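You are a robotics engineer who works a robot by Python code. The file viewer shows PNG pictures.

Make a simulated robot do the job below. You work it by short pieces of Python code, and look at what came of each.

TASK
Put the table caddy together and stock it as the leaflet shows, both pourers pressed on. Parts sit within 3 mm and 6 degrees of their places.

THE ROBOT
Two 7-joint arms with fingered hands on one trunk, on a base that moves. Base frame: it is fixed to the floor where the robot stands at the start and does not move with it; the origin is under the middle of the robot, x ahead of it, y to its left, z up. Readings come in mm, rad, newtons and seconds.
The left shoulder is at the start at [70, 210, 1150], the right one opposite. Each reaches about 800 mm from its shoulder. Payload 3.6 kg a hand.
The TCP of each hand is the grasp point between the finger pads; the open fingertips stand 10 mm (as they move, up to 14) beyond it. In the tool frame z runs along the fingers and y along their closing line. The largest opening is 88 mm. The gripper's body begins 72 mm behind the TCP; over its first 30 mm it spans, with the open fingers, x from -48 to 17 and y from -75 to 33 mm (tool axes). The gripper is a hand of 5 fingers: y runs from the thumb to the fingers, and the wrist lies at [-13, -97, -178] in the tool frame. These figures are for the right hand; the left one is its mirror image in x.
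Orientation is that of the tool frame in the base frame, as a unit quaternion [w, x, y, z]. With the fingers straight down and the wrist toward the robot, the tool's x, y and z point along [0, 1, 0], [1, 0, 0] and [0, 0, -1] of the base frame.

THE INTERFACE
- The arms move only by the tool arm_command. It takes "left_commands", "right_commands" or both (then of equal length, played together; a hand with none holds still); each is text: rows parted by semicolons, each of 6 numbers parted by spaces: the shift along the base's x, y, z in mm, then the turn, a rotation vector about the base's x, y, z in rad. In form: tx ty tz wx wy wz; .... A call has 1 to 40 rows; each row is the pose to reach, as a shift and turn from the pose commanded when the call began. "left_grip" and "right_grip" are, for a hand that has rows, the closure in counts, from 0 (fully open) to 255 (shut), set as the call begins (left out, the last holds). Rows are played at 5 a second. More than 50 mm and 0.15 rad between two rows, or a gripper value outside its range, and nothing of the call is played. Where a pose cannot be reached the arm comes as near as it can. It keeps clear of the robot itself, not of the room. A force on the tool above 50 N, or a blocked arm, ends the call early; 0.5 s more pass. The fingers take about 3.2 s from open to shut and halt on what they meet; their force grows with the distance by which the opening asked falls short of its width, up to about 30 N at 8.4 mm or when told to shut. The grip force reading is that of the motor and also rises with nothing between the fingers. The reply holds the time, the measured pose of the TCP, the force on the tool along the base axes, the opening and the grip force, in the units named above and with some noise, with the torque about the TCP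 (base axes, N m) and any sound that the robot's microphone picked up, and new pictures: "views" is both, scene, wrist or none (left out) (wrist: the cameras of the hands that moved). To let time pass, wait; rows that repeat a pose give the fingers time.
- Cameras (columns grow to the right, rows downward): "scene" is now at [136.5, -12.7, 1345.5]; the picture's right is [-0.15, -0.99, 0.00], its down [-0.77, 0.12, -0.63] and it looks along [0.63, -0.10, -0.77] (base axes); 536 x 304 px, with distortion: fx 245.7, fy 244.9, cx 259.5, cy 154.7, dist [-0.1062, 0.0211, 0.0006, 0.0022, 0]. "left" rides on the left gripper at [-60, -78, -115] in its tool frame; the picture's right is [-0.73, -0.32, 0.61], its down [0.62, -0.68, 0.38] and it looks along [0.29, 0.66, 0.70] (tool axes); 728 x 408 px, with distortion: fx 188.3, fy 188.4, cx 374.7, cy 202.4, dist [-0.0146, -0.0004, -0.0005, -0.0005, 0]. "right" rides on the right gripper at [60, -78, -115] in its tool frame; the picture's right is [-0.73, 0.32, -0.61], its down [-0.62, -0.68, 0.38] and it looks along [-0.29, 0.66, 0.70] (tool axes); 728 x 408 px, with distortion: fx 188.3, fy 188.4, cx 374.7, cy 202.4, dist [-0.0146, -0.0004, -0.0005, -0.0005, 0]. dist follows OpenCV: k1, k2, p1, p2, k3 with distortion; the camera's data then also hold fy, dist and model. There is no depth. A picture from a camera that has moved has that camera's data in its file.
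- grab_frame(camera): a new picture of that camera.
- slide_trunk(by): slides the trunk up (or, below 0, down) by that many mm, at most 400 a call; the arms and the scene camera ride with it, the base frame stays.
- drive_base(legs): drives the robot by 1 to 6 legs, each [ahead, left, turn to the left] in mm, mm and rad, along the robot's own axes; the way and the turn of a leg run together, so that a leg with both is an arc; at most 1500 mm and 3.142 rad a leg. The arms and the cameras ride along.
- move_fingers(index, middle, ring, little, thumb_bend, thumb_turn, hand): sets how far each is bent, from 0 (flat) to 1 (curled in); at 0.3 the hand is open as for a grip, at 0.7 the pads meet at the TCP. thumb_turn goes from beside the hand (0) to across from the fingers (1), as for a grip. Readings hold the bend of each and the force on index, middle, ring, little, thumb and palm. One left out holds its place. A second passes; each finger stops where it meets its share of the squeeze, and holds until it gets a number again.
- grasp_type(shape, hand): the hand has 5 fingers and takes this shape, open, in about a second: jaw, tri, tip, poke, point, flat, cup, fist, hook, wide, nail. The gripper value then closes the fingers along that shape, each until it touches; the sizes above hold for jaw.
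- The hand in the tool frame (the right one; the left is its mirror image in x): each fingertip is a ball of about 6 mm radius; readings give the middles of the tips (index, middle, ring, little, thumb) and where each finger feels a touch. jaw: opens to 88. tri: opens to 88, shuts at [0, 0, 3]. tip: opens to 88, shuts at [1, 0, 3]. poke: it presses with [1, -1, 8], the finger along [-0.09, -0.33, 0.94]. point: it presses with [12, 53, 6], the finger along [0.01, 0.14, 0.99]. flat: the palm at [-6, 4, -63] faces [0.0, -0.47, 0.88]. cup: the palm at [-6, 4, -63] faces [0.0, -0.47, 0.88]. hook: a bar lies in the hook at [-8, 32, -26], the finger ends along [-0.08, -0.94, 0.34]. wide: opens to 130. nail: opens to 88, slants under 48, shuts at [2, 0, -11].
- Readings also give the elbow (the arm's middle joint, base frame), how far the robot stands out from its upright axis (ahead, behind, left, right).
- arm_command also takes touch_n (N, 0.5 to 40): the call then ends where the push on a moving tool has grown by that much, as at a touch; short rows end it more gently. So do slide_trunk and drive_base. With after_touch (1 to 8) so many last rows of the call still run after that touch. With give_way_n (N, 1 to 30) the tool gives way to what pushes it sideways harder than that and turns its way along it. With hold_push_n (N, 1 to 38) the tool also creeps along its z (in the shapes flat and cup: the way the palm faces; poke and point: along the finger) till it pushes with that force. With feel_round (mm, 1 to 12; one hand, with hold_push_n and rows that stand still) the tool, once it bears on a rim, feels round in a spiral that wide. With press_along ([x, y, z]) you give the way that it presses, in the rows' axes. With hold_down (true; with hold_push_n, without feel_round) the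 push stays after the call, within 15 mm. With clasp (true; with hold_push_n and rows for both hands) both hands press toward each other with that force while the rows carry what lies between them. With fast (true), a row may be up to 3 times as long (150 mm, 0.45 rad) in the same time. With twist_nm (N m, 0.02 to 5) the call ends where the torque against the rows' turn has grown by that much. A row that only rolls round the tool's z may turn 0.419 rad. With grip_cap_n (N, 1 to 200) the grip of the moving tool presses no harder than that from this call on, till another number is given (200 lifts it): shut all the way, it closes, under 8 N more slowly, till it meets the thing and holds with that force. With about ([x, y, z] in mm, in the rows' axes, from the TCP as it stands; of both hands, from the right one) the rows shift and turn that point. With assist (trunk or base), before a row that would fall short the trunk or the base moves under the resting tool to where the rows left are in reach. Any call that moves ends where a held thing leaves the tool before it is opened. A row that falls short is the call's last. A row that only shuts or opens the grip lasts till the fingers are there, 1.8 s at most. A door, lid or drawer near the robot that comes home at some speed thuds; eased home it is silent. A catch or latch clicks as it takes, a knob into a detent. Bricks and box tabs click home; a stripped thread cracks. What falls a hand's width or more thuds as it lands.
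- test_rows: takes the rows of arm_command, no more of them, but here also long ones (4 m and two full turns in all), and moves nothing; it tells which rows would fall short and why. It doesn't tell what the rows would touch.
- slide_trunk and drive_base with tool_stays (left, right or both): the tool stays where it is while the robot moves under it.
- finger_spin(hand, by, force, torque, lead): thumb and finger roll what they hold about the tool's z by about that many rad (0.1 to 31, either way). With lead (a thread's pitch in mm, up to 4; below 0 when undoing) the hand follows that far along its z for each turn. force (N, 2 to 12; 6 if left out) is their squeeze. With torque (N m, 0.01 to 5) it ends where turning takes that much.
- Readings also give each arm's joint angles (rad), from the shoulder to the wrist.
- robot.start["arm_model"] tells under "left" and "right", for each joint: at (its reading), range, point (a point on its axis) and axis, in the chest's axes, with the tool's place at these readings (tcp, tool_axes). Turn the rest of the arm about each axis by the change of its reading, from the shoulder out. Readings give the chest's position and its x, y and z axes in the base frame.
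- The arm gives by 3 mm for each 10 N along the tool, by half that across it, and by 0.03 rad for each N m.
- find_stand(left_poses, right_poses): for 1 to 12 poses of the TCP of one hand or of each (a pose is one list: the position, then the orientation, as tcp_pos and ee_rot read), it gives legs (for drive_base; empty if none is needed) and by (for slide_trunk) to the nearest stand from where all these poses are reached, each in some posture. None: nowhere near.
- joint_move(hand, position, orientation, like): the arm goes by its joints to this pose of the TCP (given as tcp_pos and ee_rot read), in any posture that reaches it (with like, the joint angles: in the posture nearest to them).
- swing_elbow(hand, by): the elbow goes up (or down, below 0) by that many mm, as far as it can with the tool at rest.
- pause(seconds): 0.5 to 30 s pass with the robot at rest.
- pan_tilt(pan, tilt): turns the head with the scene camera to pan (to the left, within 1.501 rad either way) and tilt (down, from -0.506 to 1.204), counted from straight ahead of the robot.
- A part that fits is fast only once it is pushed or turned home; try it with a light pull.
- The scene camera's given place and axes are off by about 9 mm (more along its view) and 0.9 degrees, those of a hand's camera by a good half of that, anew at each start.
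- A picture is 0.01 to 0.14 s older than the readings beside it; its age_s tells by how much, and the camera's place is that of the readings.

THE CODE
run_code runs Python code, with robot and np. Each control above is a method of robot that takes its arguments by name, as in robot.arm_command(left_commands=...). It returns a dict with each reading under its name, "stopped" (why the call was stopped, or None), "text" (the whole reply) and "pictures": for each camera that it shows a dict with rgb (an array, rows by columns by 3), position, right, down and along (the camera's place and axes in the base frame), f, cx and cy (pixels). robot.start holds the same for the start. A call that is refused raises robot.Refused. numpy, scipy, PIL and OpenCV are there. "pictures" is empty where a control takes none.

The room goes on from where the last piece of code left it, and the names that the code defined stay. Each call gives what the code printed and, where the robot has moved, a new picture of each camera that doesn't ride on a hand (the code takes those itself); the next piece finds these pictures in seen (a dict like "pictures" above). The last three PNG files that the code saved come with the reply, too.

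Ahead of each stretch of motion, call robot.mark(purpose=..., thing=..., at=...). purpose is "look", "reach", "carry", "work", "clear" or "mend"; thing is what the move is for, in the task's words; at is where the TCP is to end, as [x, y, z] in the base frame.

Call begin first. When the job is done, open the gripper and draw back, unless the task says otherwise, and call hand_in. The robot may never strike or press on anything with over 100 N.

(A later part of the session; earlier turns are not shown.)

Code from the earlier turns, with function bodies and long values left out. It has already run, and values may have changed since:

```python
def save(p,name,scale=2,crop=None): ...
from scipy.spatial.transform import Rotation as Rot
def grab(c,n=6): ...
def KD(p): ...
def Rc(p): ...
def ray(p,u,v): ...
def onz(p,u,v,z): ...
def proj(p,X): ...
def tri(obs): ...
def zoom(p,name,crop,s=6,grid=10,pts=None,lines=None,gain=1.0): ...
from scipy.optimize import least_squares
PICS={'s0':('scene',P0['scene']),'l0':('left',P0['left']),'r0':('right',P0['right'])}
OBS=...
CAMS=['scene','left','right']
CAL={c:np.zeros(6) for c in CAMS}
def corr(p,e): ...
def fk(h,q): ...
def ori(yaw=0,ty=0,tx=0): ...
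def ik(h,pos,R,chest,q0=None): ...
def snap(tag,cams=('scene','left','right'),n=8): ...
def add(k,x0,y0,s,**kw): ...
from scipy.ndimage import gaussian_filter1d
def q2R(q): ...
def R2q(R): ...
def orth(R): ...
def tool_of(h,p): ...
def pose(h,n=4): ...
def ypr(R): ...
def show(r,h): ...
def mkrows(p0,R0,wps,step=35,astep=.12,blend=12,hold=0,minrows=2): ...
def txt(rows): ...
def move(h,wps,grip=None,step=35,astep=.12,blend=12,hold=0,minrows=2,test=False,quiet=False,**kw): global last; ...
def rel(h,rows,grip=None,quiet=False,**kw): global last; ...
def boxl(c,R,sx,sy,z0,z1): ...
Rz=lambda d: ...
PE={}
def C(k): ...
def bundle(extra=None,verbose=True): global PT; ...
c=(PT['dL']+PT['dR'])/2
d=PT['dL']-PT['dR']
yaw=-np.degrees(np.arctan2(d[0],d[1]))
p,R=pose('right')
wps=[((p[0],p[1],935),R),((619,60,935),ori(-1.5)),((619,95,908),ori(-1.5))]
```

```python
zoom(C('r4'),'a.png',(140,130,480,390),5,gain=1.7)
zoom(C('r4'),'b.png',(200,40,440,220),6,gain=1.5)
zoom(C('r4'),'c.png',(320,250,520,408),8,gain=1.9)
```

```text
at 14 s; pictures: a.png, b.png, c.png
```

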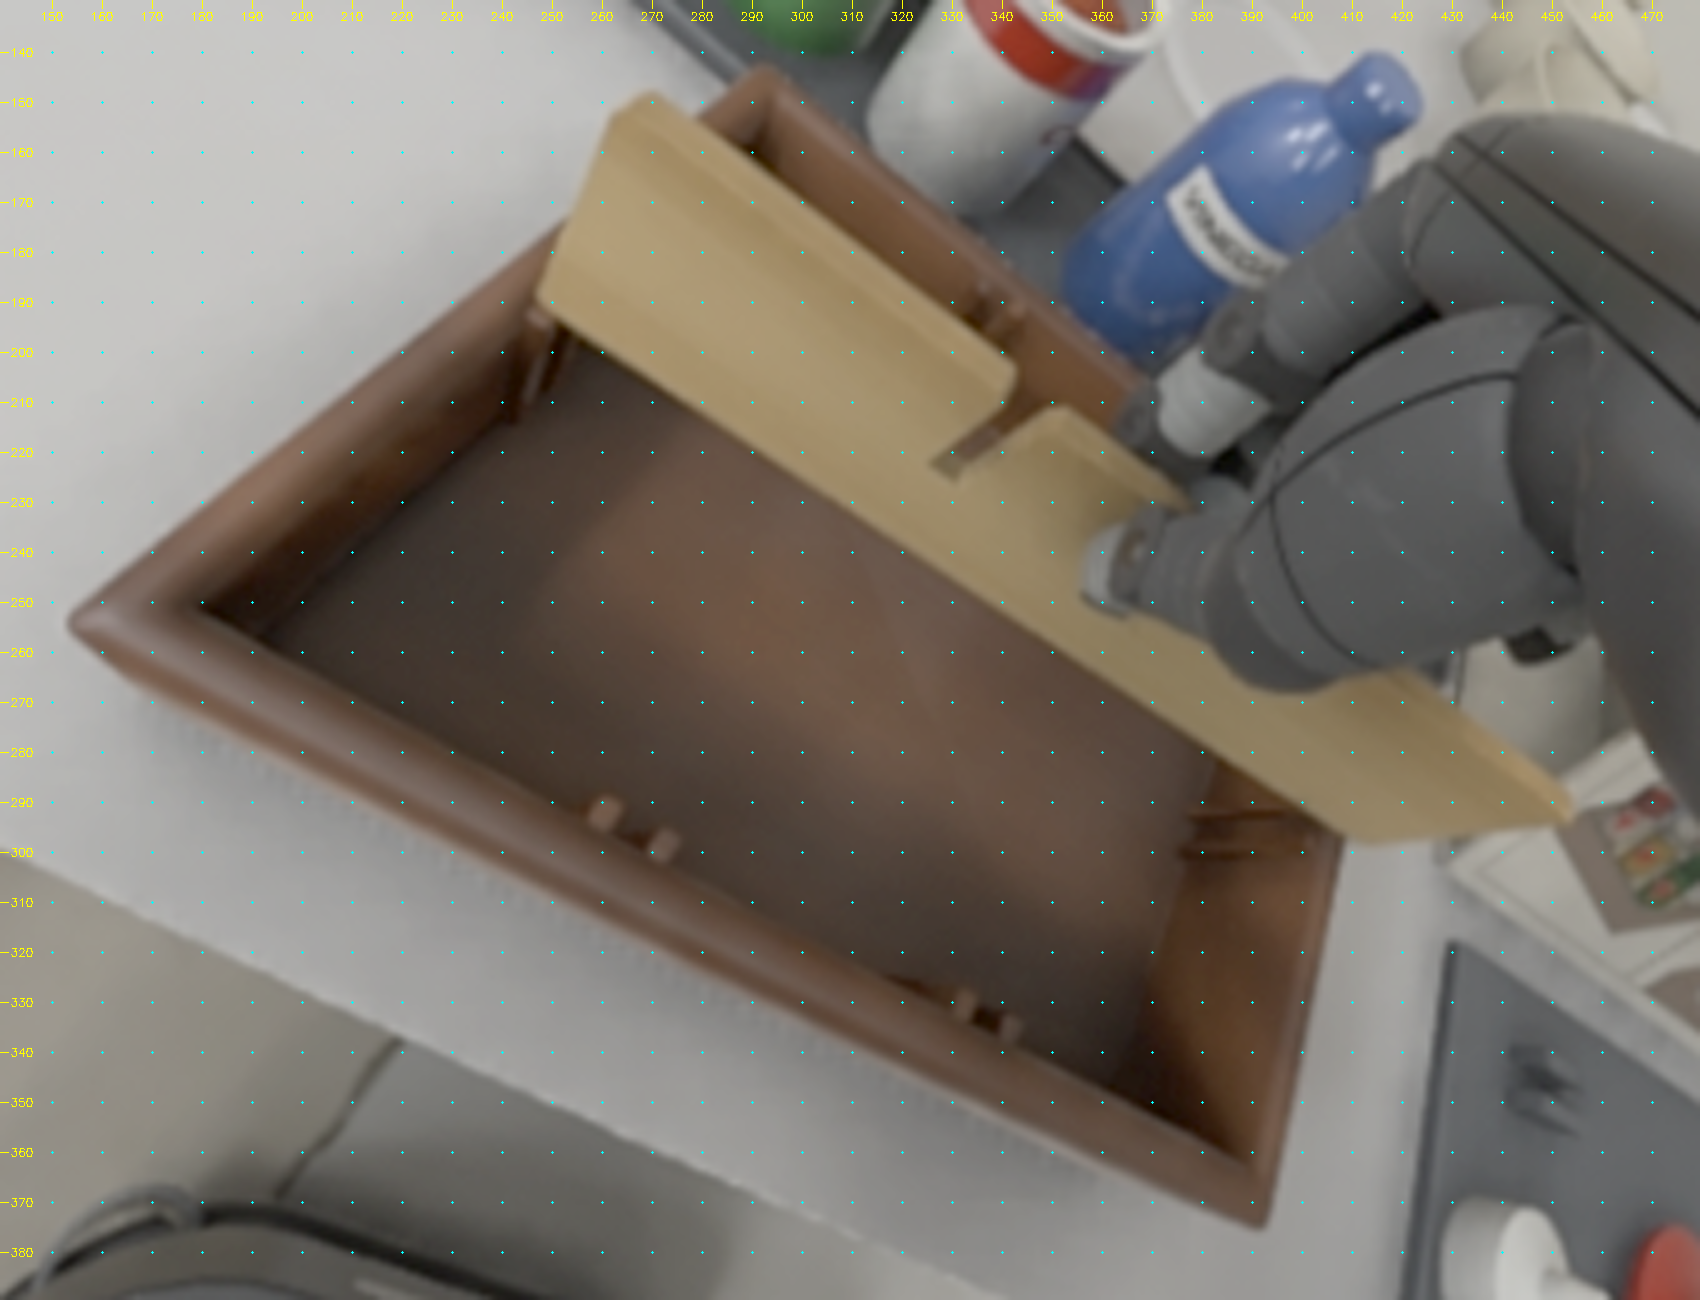

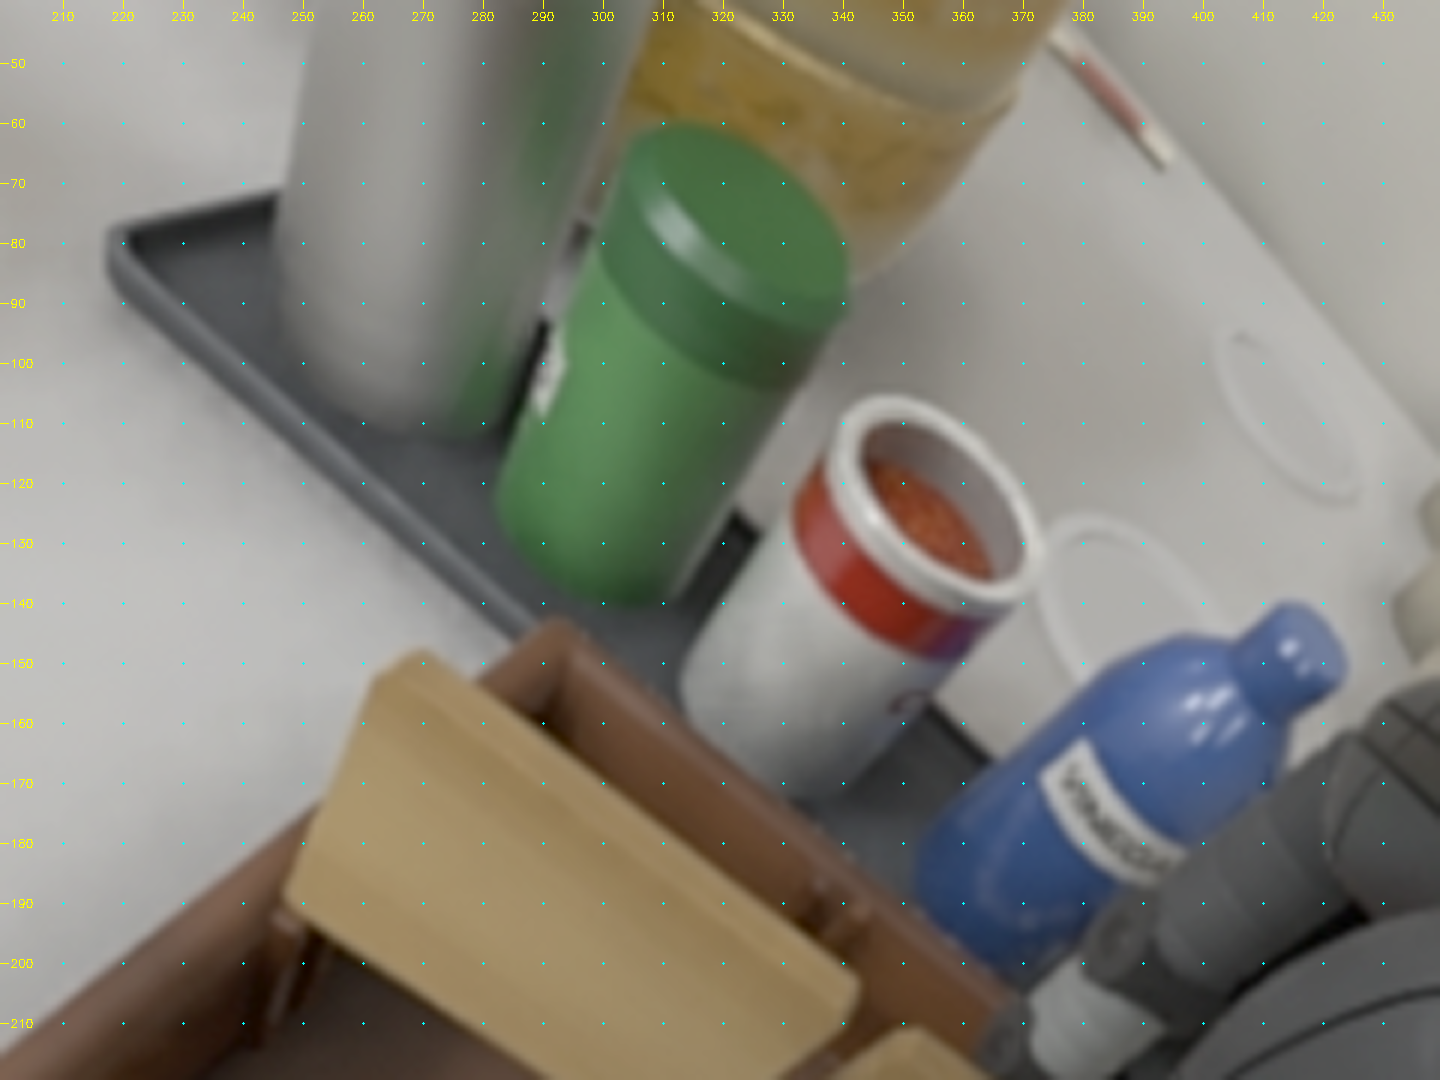

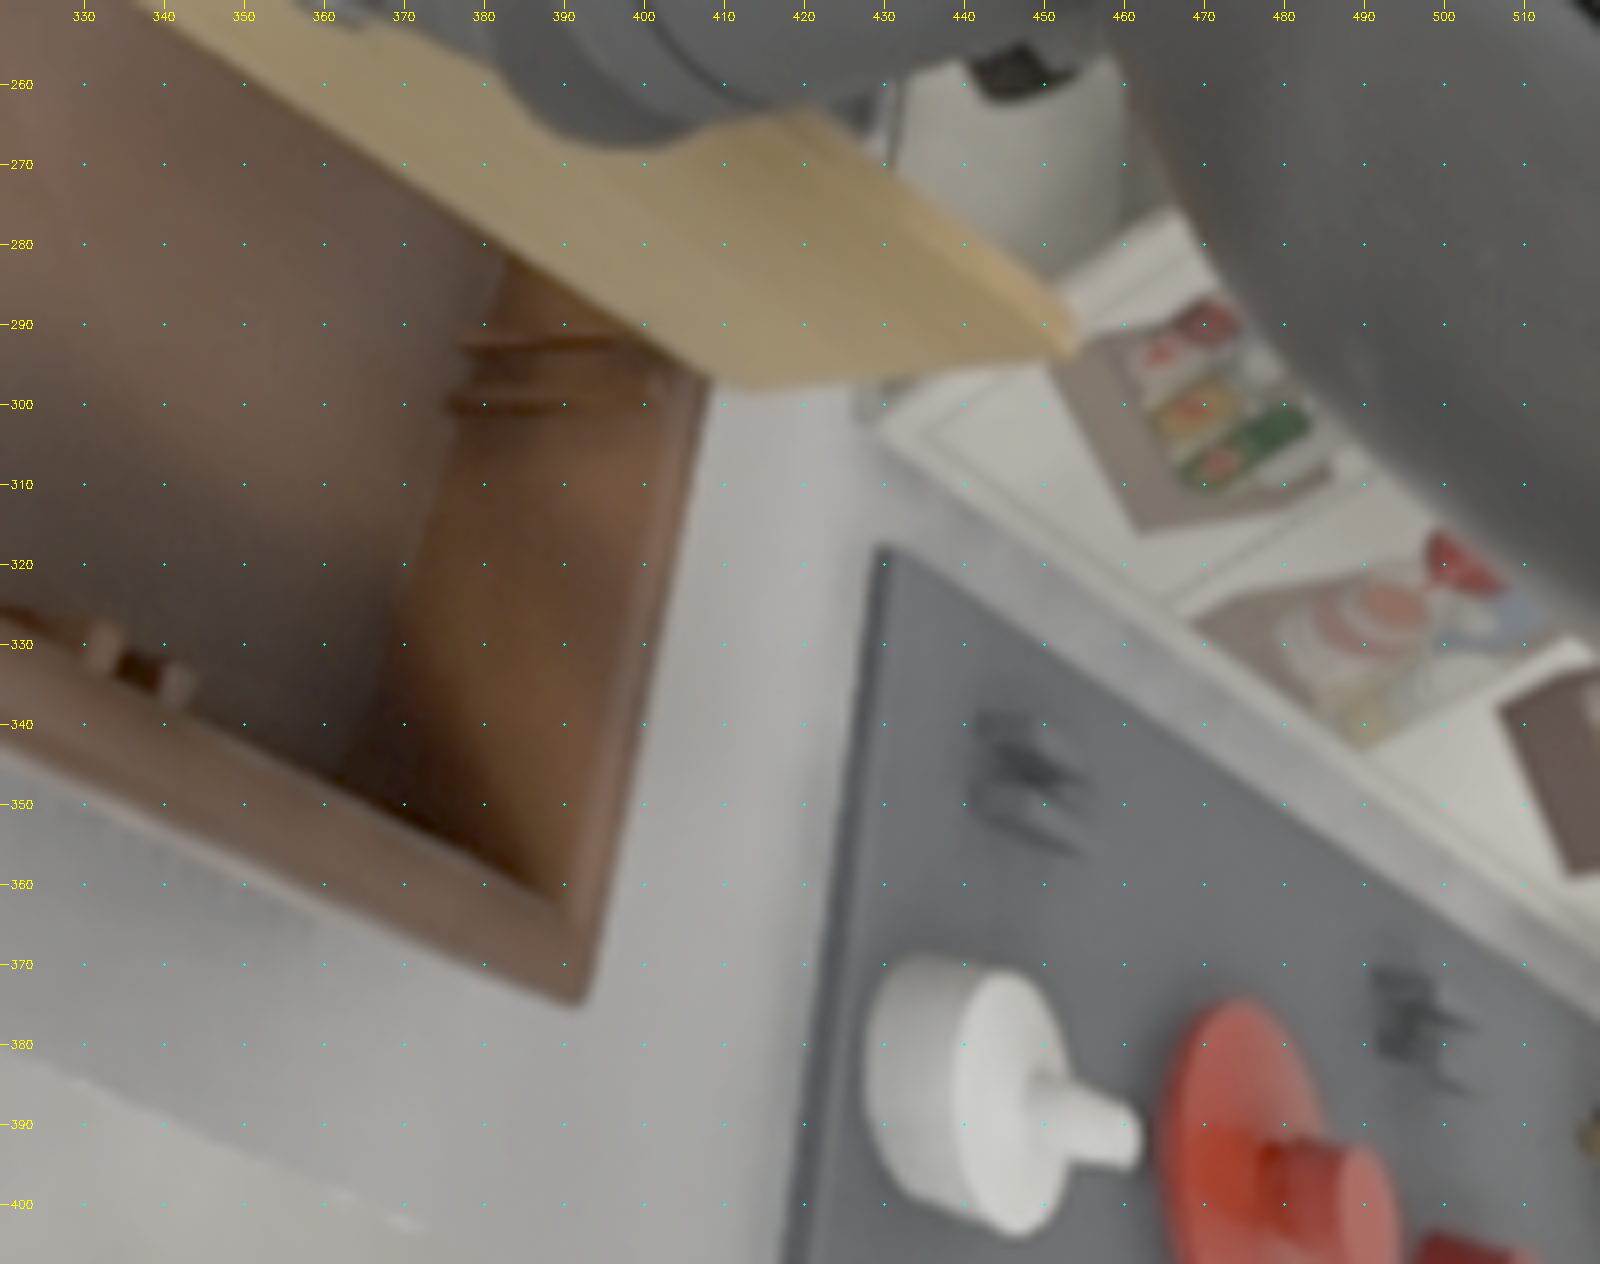

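```python
add('r4',140,130,5,n1a=(604,812),n1b=(662,845),n2a=(963,1004),n2b=(1010,1028),ribLn=(540,316),f1a=(988,292),f1b=(1012,310))
add('r4',200,40,6,chili=(935,497),green=(741,213))
add('l1',470,170,6,n1a=(598,793),n1b=(636,777),n2a=(870,668),n2b=(912,649),f1b=(269,399),f2a=(440,296),f2b=(469,278))
add('r0',80,0,4,n1a=(253,464),n1b=(277,484),n2a=(410,582),n2b=(433,599),ribLn=(268,321),ribLf=(292,315),ribRn=(648,625),ribRf=(663,616))
add('l0',355,70,6,n1a=(971,833),n1b=(1003,818),n2a=(1162,711),n2b=(1191,697))
add('r1',0,0,5,f1a=(393,507),f1b=(422,535),f2a=(624,673),f2b=(652,698))
add('l4',470,150,6,n1a=(605,915),n1b=(644,899),blue=(173,206),soy=(399,72))
add('s4',100,110,8,ribLn=(277,657),ribRn=(920,590),bNL=(203,860),bNRb=(983,876),bNLb=(288,945))
bundle()
def px(x0,y0,s,X,Y): return np.array([x0+(X+.5)/s-.5,y0+(Y+.5)/s-.5])
def fitplate(obs,c0,R0,dims,free=True,prior=None):
    def f(x):
        R=Rot.from_rotvec(x[3:6]).as_matrix()@R0; d=x[6:9]; r=[]
        for k,sg,uv in obs: r+=list((proj(C(k),x[:3]+R@(np.array(sg)*[d[0]/2,d[1]/2,d[2]]))[0]-uv)/.4)
        r+=list((d-dims)/(np.array([.3,2,2]) if free else .05))
        if prior: r+=list(prior(x[:3],R))
        return np.array(r)
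    s=least_squares(f,np.concatenate([c0,[0,0,0],dims])); R=Rot.from_rotvec(s.x[3:6]).as_matrix()@R0
    print('top centre',s.x[:3].round(2),'rot',np.degrees(s.x[3:6]).round(2),'dims',s.x[6:].round(1),'\n res',(s.fun*.4).round(1),'\n sd',np.sqrt(np.diag(np.linalg.inv(s.jac.T@s.jac))).round(3))
    return s.x[:3],R,s.x[6:]
ob=[('r4',(1,1,0),px(140,130,5,655,89)),('r4',(-1,1,0),px(140,130,5,614,111)),('r4',(-1,1,-1),px(140,130,5,534,298)),('r4',(-1,-1,-1),px(320,250,8,742,395)),('r4',(-1,-1,0),px(320,250,8,1078,355)),('r4',(1,-1,0),px(320,250,8,1080,318)),
('s4',(-1,1,-1),px(100,110,8,258,645)),('s4',(-1,-1,-1),px(100,110,8,928,568)),('s4',(1,-1,0),px(100,110,8,903,438)),
('l4',(1,1,0),px(470,150,6,209,785)),('l4',(-1,1,-1),px(470,150,6,250,833)),('l4',(1,-1,0),px(470,150,6,975,338)),('l4',(-1,-1,0),px(470,150,6,1000,354))]
dc,dR,dd=fitplate(ob,[617,94,918],np.eye(3),[5,186,47])
for sy in (1,-1): print('bottom end',dc+dR@[0,sy*dd[1]/2,-dd[2]])
print('grooves',(PT['ribLf']+PT['ribLn'])/2,(PT['ribRf']+PT['ribRn'])/2)
p,R=pose('right');print(p,ypr(R),R.T@(dc-p))
```

```text
scene [-4.5151  7.469  15.2789 -0.003  -0.0127 -0.0099] [2.4721 2.78   2.8707 0.0038 0.003  0.0024]
left [-2.3269 -1.0689 -1.8639 -0.0062 -0.0016  0.006 ] [2.1096 1.9687 2.7541 0.0031 0.0032 0.0026]
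right [ 0.9026  1.6133  1.5833  0.0039 -0.0014  0.    ] [1.9487 2.017  2.7243 0.0026 0.0023 0.0022]
bFL [688.5 197.3 856.2] maxres 0.7
bFR [685.8  -5.6 855.8] maxres 1.2
bNL [550.9 198.  857.5] maxres 1.3
bNLb [551.3 198.4 801.9] maxres 0.6
bNR [548.5  -3.4 858.1] maxres 1.8
bNRb [548.1  -4.5 805. ] maxres 1.1
blue [753.8  86.7 923.4] maxres 0.7
c1L [ 603.7 -357.   859.5] maxres 0.3
c1R [ 600.2 -478.6  859.2] maxres 0.8
c2L [ 554.  -355.4  859.3] maxres 0.6
c2R [ 550.2 -478.8  858. ] maxres 0.1
chili [753.5 160.2 886.7] maxres 0.5
dL [ 611.5 -117.1  856.3] maxres 0.6
dR [ 605.5 -303.   856.9] maxres 0.7
dS1 [ 608.8 -176.7  856.6] maxres 1.3
dS2 [ 606.9 -241.3  860.5] maxres 0.3
f1a [678.2 130.9 858.5] maxres 1.5
f1b [678.5 123.8 857.4] maxres 0.1
f2a [678.2  68.1 858.5] maxres 0.4
f2b [677.5  59.2 858. ] maxres 0.1
green [761.3 218.9 898.2] maxres 1.0
knob [ 568.2 -208.8  835.9] maxres 0.3
lfBL [651.6 -96.1 803.8] maxres 1.2
lfTL [ 799.6 -100.3 1066.7] maxres 0.3
mFL [ 637.8 -105.6  805.9] maxres 1.4
mNL [ 533.4 -103.1  804.3] maxres 0.2
mNR [ 522.9 -501.1  807.5] maxres 0.7
n1a [559.2 134.5 857.6] maxres 0.3
n1b [558.8 124.9 856.4] maxres 0.6
n2a [558.   69.8 856.4] maxres 0.3
n2b [557.8  60.1 856.1] maxres 1.0
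ribLf [624.5 188.4 857.8] maxres 0.2
ribLn [614.9 188.5 857.8] maxres 0.5
ribRf [621.8   4.4 856.5] maxres 1.3
ribRn [612.2   4.5 856.7] maxres 1.2
rtip [ 560.6 -290.3  846.1] maxres 0.9
ses [741.  -46.9 898. ] maxres 0.6
soy [746.4  20.  922.9] maxres 0.8
steel [ 764.8  276.8 1037.6] maxres 0.2
tray [730.6 314.3 814.1] maxres 0.7
wtip [ 563.7 -124.4  844.4] maxres 1.4
top centre [616.85  93.31 919.55] rot [1.04 3.81 0.86] dims [  5.3 185.7  48.3] 
 res [-1.6 -0.6  0.7 -0.7  0.4  0.9  0.3  0.2 -0.6  0.2 -1.  -1.  -0.  -0.7 -0.5 -0.3 -0.4  0.1  1.  -0.5  0.7 -1.2  0.3 -0.4  1.  -0.4  0.4 -0.1  0.3] 
 sd [0.239 0.222 0.366 0.003 0.007 0.002 0.197 0.419 0.484]
bottom end [612.3086596  186.98831337 873.11267094]
bottom end [614.96842351   1.33842568 869.65857835]
grooves [619.69058978 188.45393154 857.83046594] [616.96363693   4.43900367 856.62127385]
[617.50992334  94.49990852 910.13219926] [ 0.09  0.06 -1.39] [-1.18810721 -0.63852931 -9.4237932 ]
at 14 s; pictures: none, as the robot has not moved
```

```python
from scipy.ndimage import map_coordinates
def edgepts(p,A,B,w=3.,thr=4):
    # A,B: Nx3 sample points and neighbours along the edge
    a=proj(p,A);b=proj(p,B);t=b-a;t/=np.linalg.norm(t,axis=1)[:,None];n=np.stack([-t[:,1],t[:,0]],1)
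    s=np.arange(-w-1,w+1.01,.25); im=p['rgb'].astype(float); out=[]
    for i in range(len(a)):
        q=a[i]+s[:,None]*n[i]
        if q.min()<1 or q[:,0].max()>im.shape[1]-2 or q[:,1].max()>im.shape[0]-2: continue
        pr=np.mean([[map_coordinates(im[:,:,c],[(q+o*t[i])[:,1],(q+o*t[i])[:,0]],order=1) for c in range(3)] for o in(-.7,0,.7)],0)
        g=np.linalg.norm(gaussian_filter1d(pr,2,axis=1,order=1),axis=0)*4
        j=4+np.argmax(g[4:-4]*np.exp(-.5*(s[4:-4]/(1.5*w))**2))
        while 0<j<len(g)-1 and max(g[j-1],g[j+1])>g[j]: j+=1 if g[j+1]>g[j-1] else -1
        if j<=3 or j>=len(g)-4 or g[j]<thr: continue
        d=.5*(g[j-1]-g[j+1])/(g[j-1]-2*g[j]+g[j+1]); out.append((i,a[i]+(s[j]+.25*d)*n[i],n[i]))
    return out
def seg(a,b,t0=.08,t1=.92,n=12):
    t=np.linspace(t0,t1,n)[:,None]; A=a+(b-a)*t; return A,A+(b-a)/np.linalg.norm(b-a)*.3
def edgefit(model,x0,sig,ws=(3,2,1.5),thr=4,verbose=True):
    x0=np.array(x0,float); x=x0.copy(); cams={}
    for w in ws:
        M=model(x)
        for k,_ in M: cams.setdefault(k,C(k))
        E=[edgepts(cams[k],A,B,w,thr) for k,(A,B) in M]
        def f(x):
            r=[]
            for (k,(A,B)),e in zip(model(x),E):
                if e: r.append(((proj(cams[k],A[[i for i,_,_ in e]])-np.array([q for _,q,_ in e]))*np.array([n for _,_,n in e])).sum(1)/.4)
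            return np.concatenate(r+[(x-x0)/np.array(sig)])
        s=least_squares(f,x,loss='soft_l1',x_scale=np.array(sig,float)); x=s.x
    if verbose:
        i=0;o=[]
        for (k,_),e in zip(M,E):
            o.append('%s n%d %.2f/%.2f'%(k,len(e),np.median(s.fun[i:i+len(e)])*.4 if e else 0,np.std(s.fun[i:i+len(e)])*.4 if e else 0)); i+=len(e)
        print(' | '.join(o)); print('x',x.round(2),'\nsd',np.sqrt(np.diag(np.linalg.inv(s.jac.T@s.jac))).round(2))
    return x
RV=lambda d:Rot.from_rotvec(np.radians(d)).as_matrix()
def platemodel(edges,R0):
    def m(x):
        R=RV(x[3:6])@R0; P=lambda sg:x[:3]+R@(np.array(sg)*[x[6]/2,x[7]/2,x[8]])
        return [(e[0],seg(P(e[1]),P(e[2]),*e[3:])) for e in edges]
    return m
def ledges(t): return [('r'+t,(-1,1,-1),(-1,-1,-1),.03,.97,30),('r'+t,(-1,1,0),(-1,1,-1)),('r'+t,(-1,-1,0),(-1,-1,-1)),('r'+t,(1,1,0),(1,-1,0),.02,.29,12),('r'+t,(1,1,0),(1,-1,0),.78,.98,8),
 ('s'+t,(-1,1,-1),(-1,-1,-1),.05,.95,20),('s'+t,(-1,-1,0),(-1,-1,-1),.2,.8,6),('s'+t,(1,1,0),(1,-1,0),.72,.96,8),
 ('l'+t,(1,1,0),(1,-1,0),.02,.28,10),('l'+t,(-1,1,-1),(-1,-1,-1),.03,.42,10),('l'+t,(1,1,0),(1,-1,0),.93,.985,5)]
x=edgefit(platemodel(ledges('4'),np.eye(3)),[616.85,93.3,919.5,1,3.8,.86,5,185.7,48],[3,3,3,3,3,3,.2,2,2])
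dc,dR,dd=x[:3],RV(x[3:6]),x[6:]
for sy in (1,-1): print('bottom end',dc+dR@[0,sy*dd[1]/2,-dd[2]])
L=boxl(dc,dR,dd[0],dd[1],-dd[2],0); ribs=[PT[n] for n in PT if n[:3]=='rib' or n[:2] in('n1','n2','f1','f2')]
zoom(C('r4'),'a.png',(220,130,480,350),6,gain=1.7,lines=L,pts=ribs,grid=0)
zoom(C('l4'),'b.png',(470,170,660,335),6,gain=1.4,lines=L,pts=ribs,grid=0); zoom(C('s4'),'c.png',(110,140,240,235),8,gain=1.5,lines=L,pts=ribs,grid=0)
```

```text
r4 n30 0.05/0.10 | r4 n12 -0.01/0.42 | r4 n10 -0.01/0.21 | r4 n12 0.03/0.15 | r4 n8 0.03/0.26 | s4 n20 -0.16/0.20 | s4 n6 -0.02/0.10 | s4 n8 -0.08/0.21 | l4 n10 0.00/0.03 | l4 n10 -0.03/0.12 | l4 n5 0.04/0.11
x [616.91  92.99 920.19   1.27   3.24   0.93   5.   187.19  50.25] 
sd [0.15 0.19 0.22 0.14 0.31 0.07 0.18 0.33 0.4 ]
bottom end [612.60173616 187.64008153 872.15129406]
bottom end [615.52657827   0.52594232 867.90824805]
at 14 s; pictures: a.png, b.png, c.png
```

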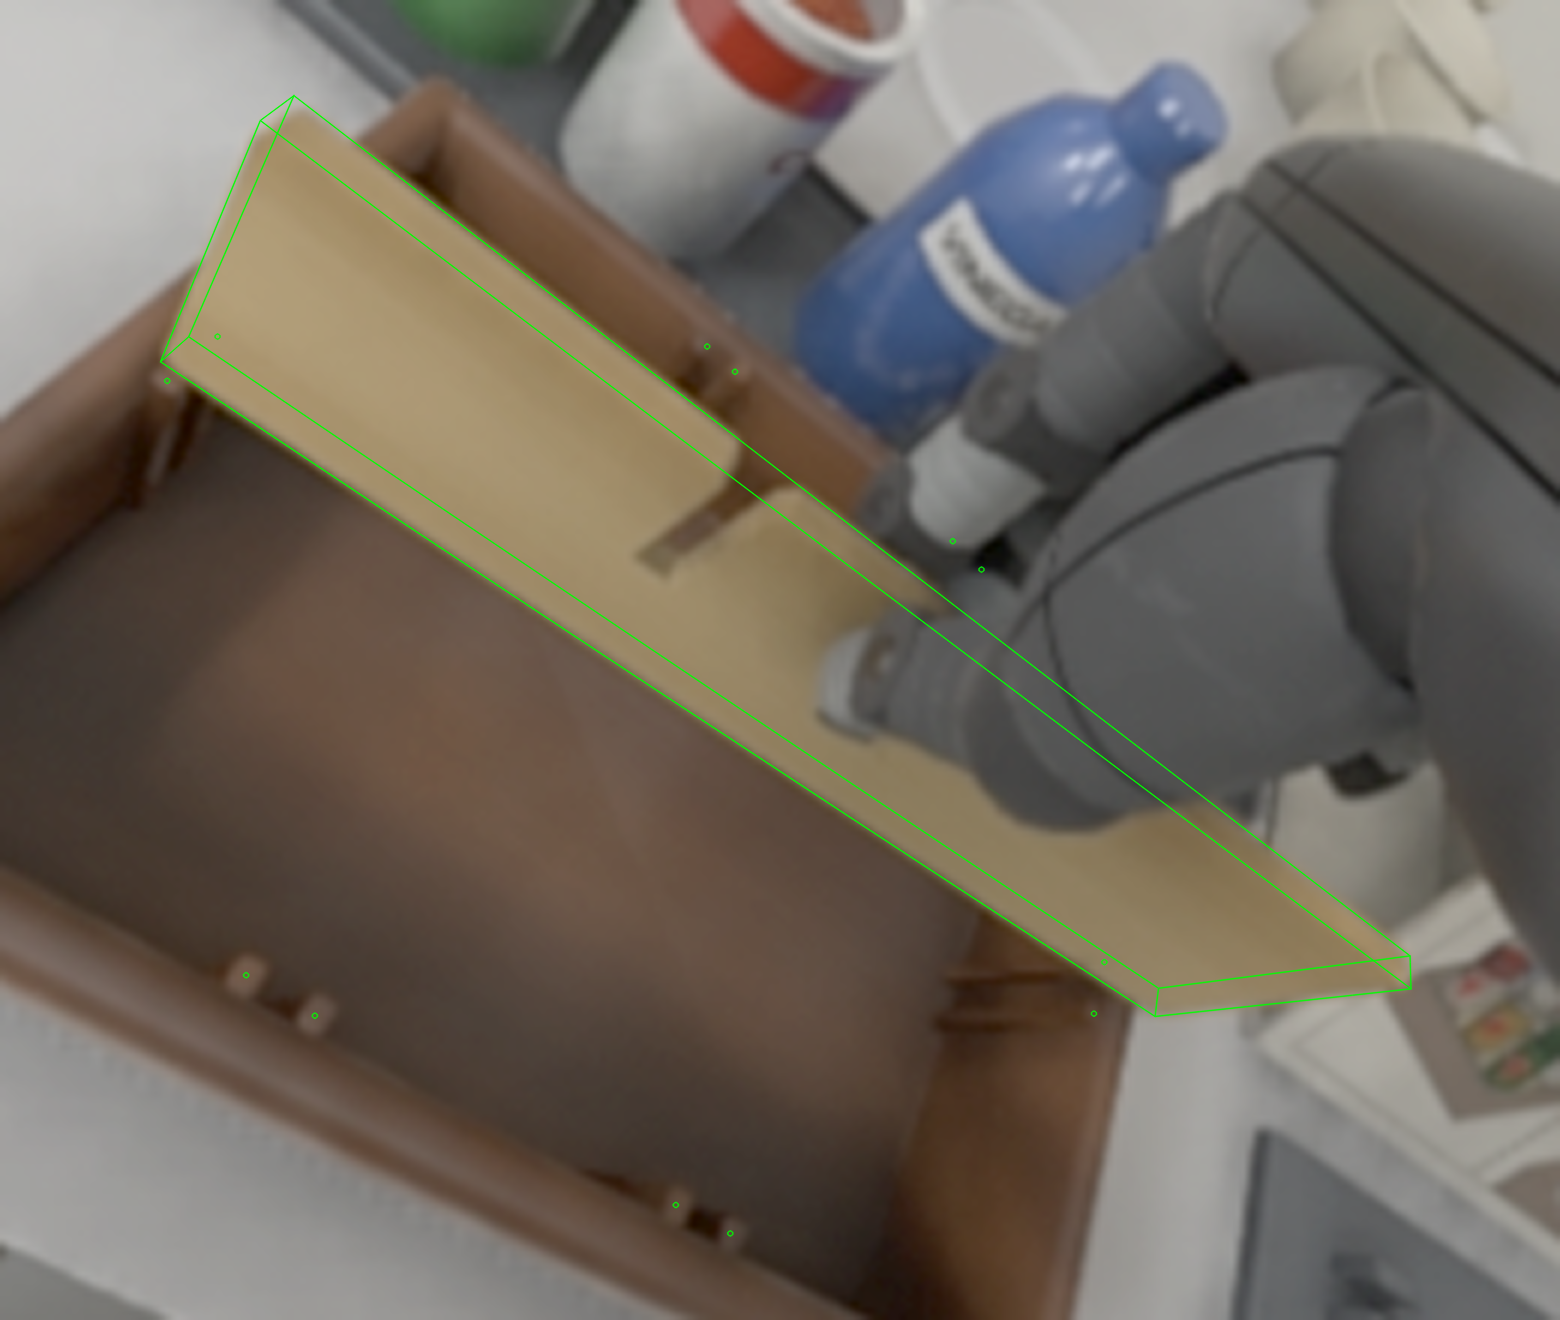

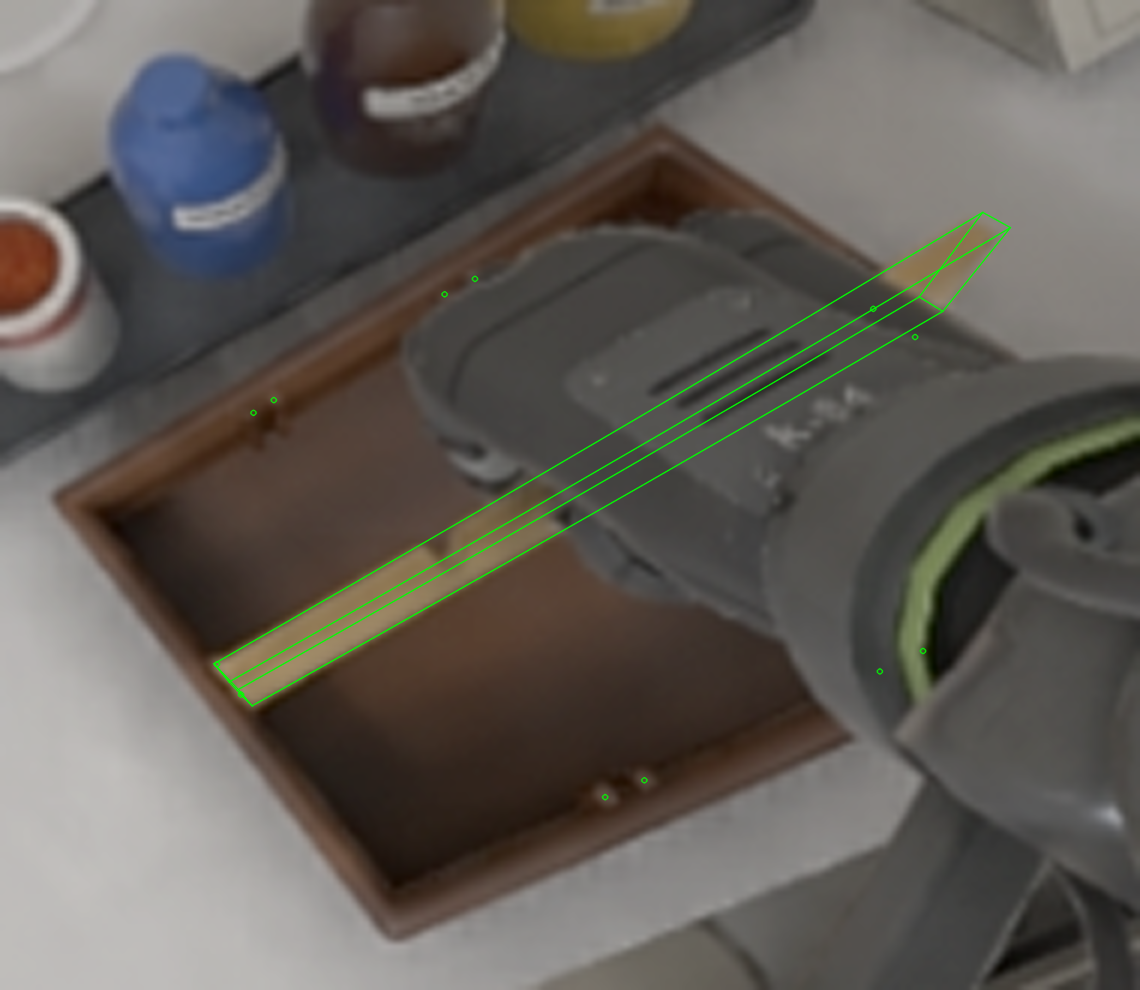

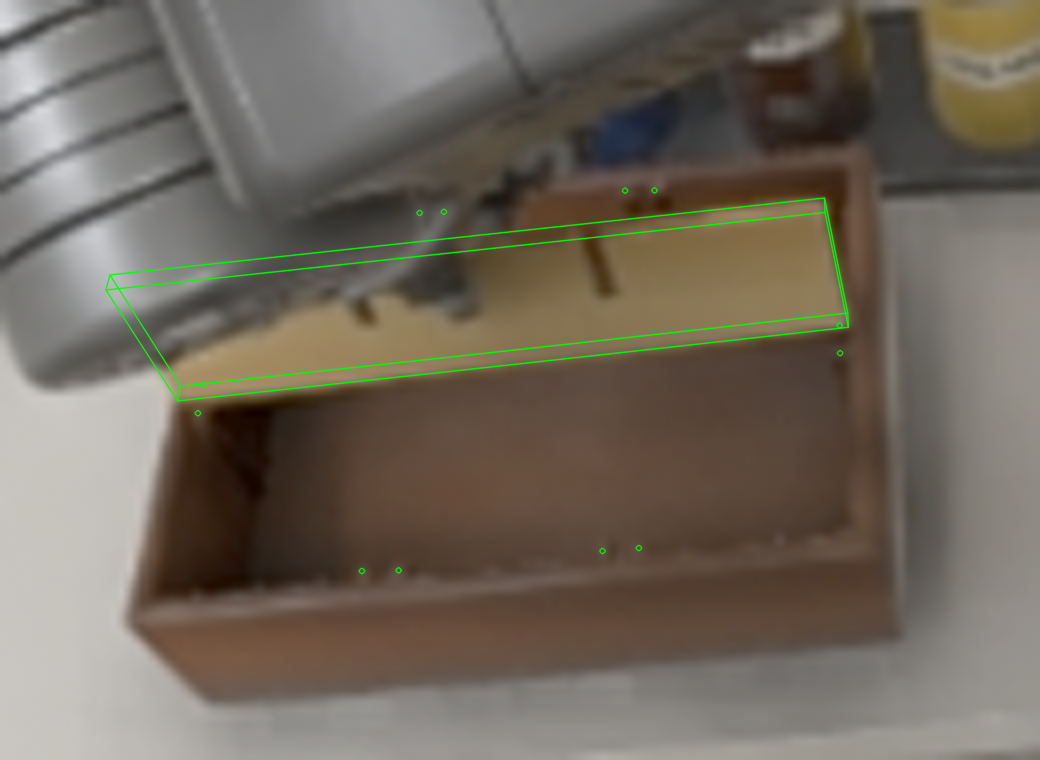

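```python
BC=np.array([618.3,96.6,857.3]); BY=-0.85
p,R=tool_of('right',PICS['r4'][1])
Rt=RV([.2,0,0])@Rz(BY); dRot=Rt@dR.T
bot=dc+dR@[0,0,-dd[2]]; tgt=BC+[0,0,3.5]
pn=tgt+dRot@(p-bot); sh=pn-p; w=Rot.from_matrix(dRot).as_rotvec(); print(sh,w)
rel('right',[np.r_[sh*[.6,.6,.45],w*.6],np.r_[sh,w]])
snap('5')
x=edgefit(platemodel(ledges('5'),np.eye(3)),list(tgt+[0,0,50.2])+[.2,0,BY,5,187.2,50.2],[3,3,3,3,3,3,.1,.5,.5])
dc,dR,dd=x[:3],RV(x[3:6]),x[6:]
for sy in (1,-1): print('bottom end',dc+dR@[0,sy*dd[1]/2,-dd[2]])
L=boxl(dc,dR,dd[0],dd[1],-dd[2],0)
zoom(C('r5'),'a.png',(220,130,480,350),6,gain=1.8,pts=ribs,grid=0)
zoom(C('l5'),'b.png',(470,170,660,335),6,gain=1.4,lines=L,pts=ribs,grid=0); zoom(C('s5'),'c.png',(110,140,240,235),8,gain=1.5,lines=L,pts=ribs,grid=0)
```

```text
[ 1.99989888  3.21382408 -9.11345009] [-0.01915269 -0.05624859 -0.03119212]
t 14.8 stopped: None
   tcp_pos [621.8, 96.4, 900.4]
   wrist_force [-0.2, 0.4, 0.5]
   torque [-0.01, 0.03, 0.02]
   grip_width 0.0
   finger_force 30.4
   finger forces [16.6, 12.5, 0.0, 0.0, 29.0, 0.1]
   fingertips [[7.0, 4.0, 4.5], [-7.8, 5.4, 2.7], [-21.1, -4.0, -54.6], [-31.1, -4.5, -58.9], [-0.1, -7.2, 2.7]]
   joint angles [1.721, -0.173, -1.941, 1.613, 1.023, -1.414, 1.983]
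   ypr [-0.8  -3.19 -3.3 ] chest [162.2, -46.5, 1149.6]
  >> right_touch: [[7.1, 1.0, 3.7], [-8.2, 1.7, 2.5], -, -, [0.2, -3.6, 1.3]]
  >> right joints allow a turn about the tool's z of: [0.349, -1.222]
r5 n30 0.09/0.08 | r5 n11 -0.04/0.11 | r5 n11 -0.19/0.56 | r5 n12 0.01/0.15 | r5 n8 0.13/0.18 | s5 n19 -0.41/0.25 | s5 n6 0.28/0.08 | s5 n8 -0.45/0.21 | l5 n10 0.05/0.07 | l5 n10 -0.08/0.05 | l5 n5 -0.29/0.10
x [618.87  96.35 911.5    0.14   0.36  -0.96   4.95 187.7   50.32] 
sd [0.15 0.21 0.21 0.14 0.26 0.08 0.11 0.35 0.33]
bottom end [620.13094878 190.30835998 861.40324835]
bottom end [616.99010886   2.63074073 860.95973257]
at 15 s; pictures: scene, a.png, b.png, c.png
```

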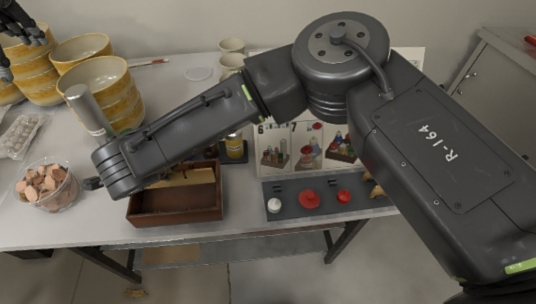

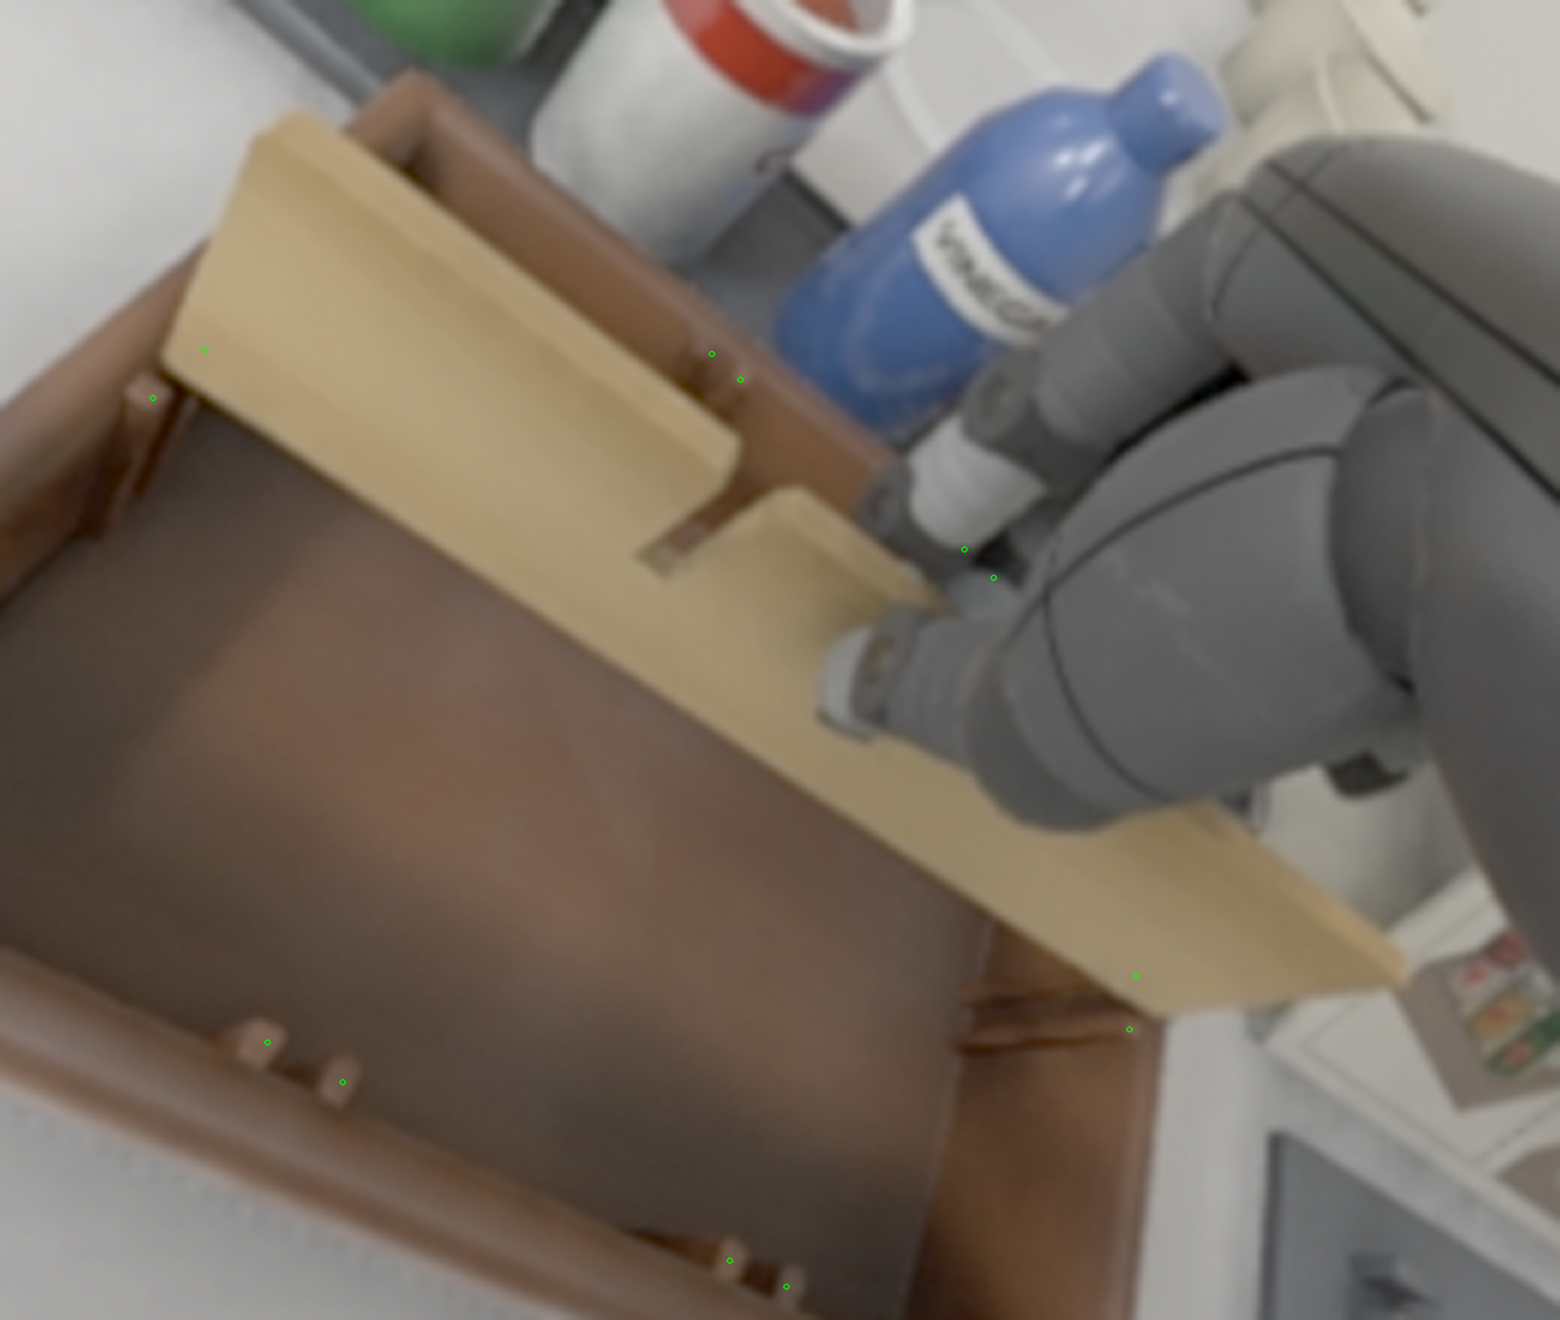

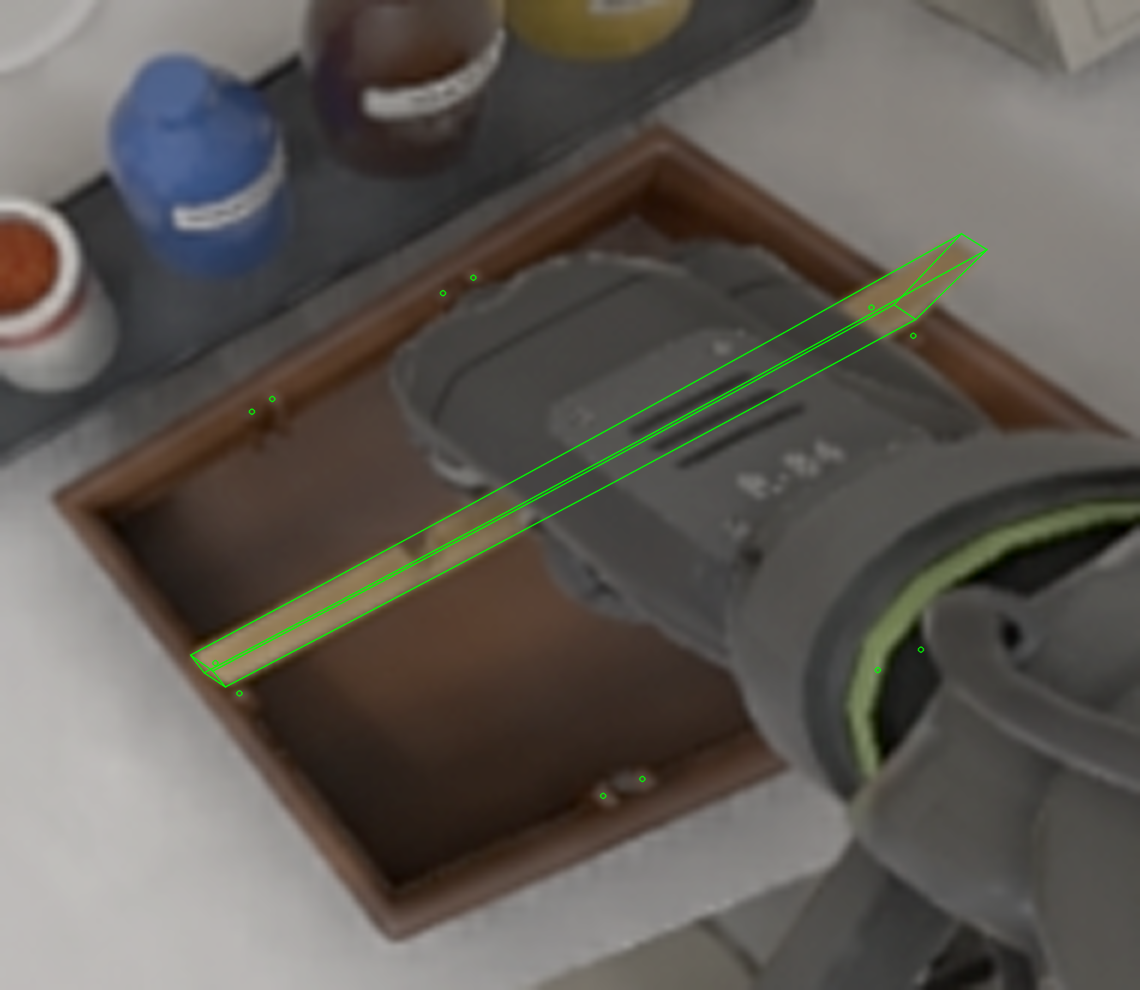

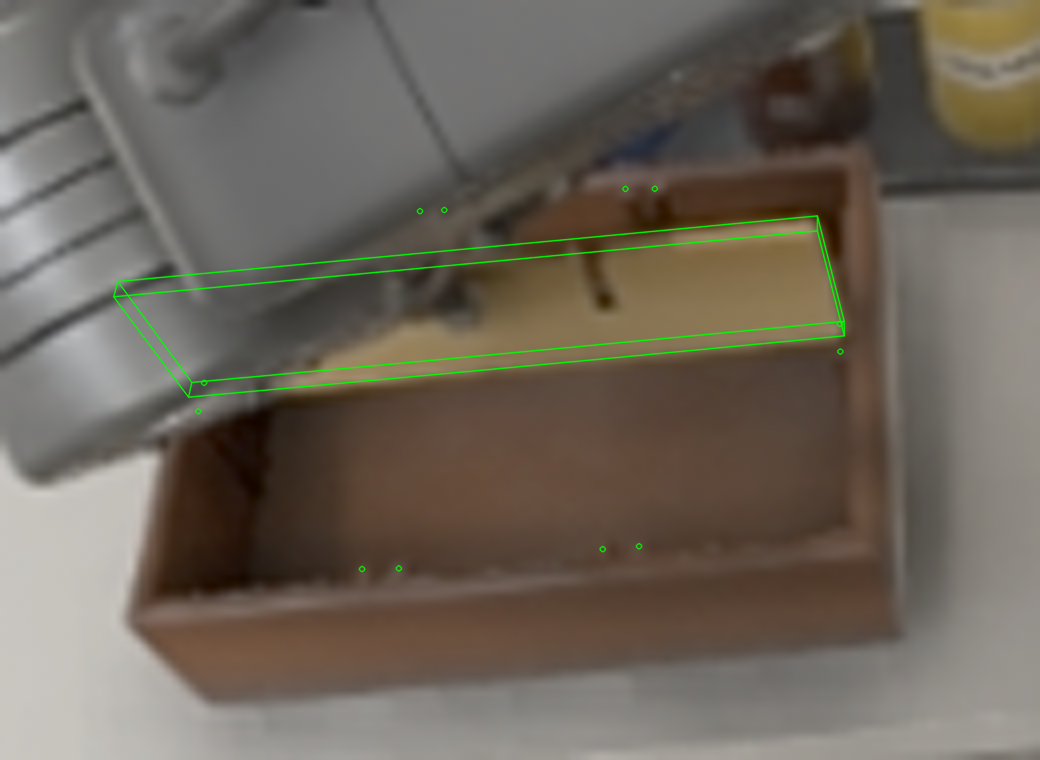

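```python
rel('right',[[-.2,.6,-2],[-.2,.6,-5],[-.2,.6,-9]]+[[-.2,.6,-z] for z in (14,19,24,29,34,39,44,48,51,54,57)],touch_n=3)
snap('6')
zoom(C('r6'),'a.png',(140,80,500,390),4,gain=1.6,pts=ribs,grid=0)
zoom(C('l6'),'b.png',(470,170,690,335),6,gain=1.4,grid=0)
```

```text
t 16.3 stopped: stopped in row 5 (right hand): the force on the tool changed by as much as was asked; the commanded pose now lies on the row's line, as far along as the tool got
   tcp_pos [621.6, 97.2, 890.6]
   wrist_force [0.3, -0.8, -0.3]
   torque [0.03, 0.0, 0.01]
   grip_width 0.0
   finger_force 29.9
   finger forces [16.6, 12.5, 0.0, 0.0, 29.1, 0.0]
   fingertips [[7.0, 4.0, 4.5], [-7.8, 5.4, 2.7], [-21.1, -4.0, -54.6], [-31.1, -4.5, -58.9], [-0.1, -7.2, 2.7]]
   joint angles [1.698, -0.18, -1.951, 1.6, 1.004, -1.408, 1.986]
   ypr [-0.88 -3.11 -3.3 ] chest [162.1, -46.1, 1149.1]
  >> right_touch: [[7.1, 0.8, 3.8], [-8.1, 2.8, 3.2], -, -, [0.0, -2.7, 2.1]]
  >> right joints allow a turn about the tool's z of: [0.349, -1.222]
  >> stopped in row 5 (right hand): the force on the tool changed by as much as was asked; the commanded pose now lies on the row's line, as far along as the tool got
at 16 s; pictures: scene, a.png, b.png
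```

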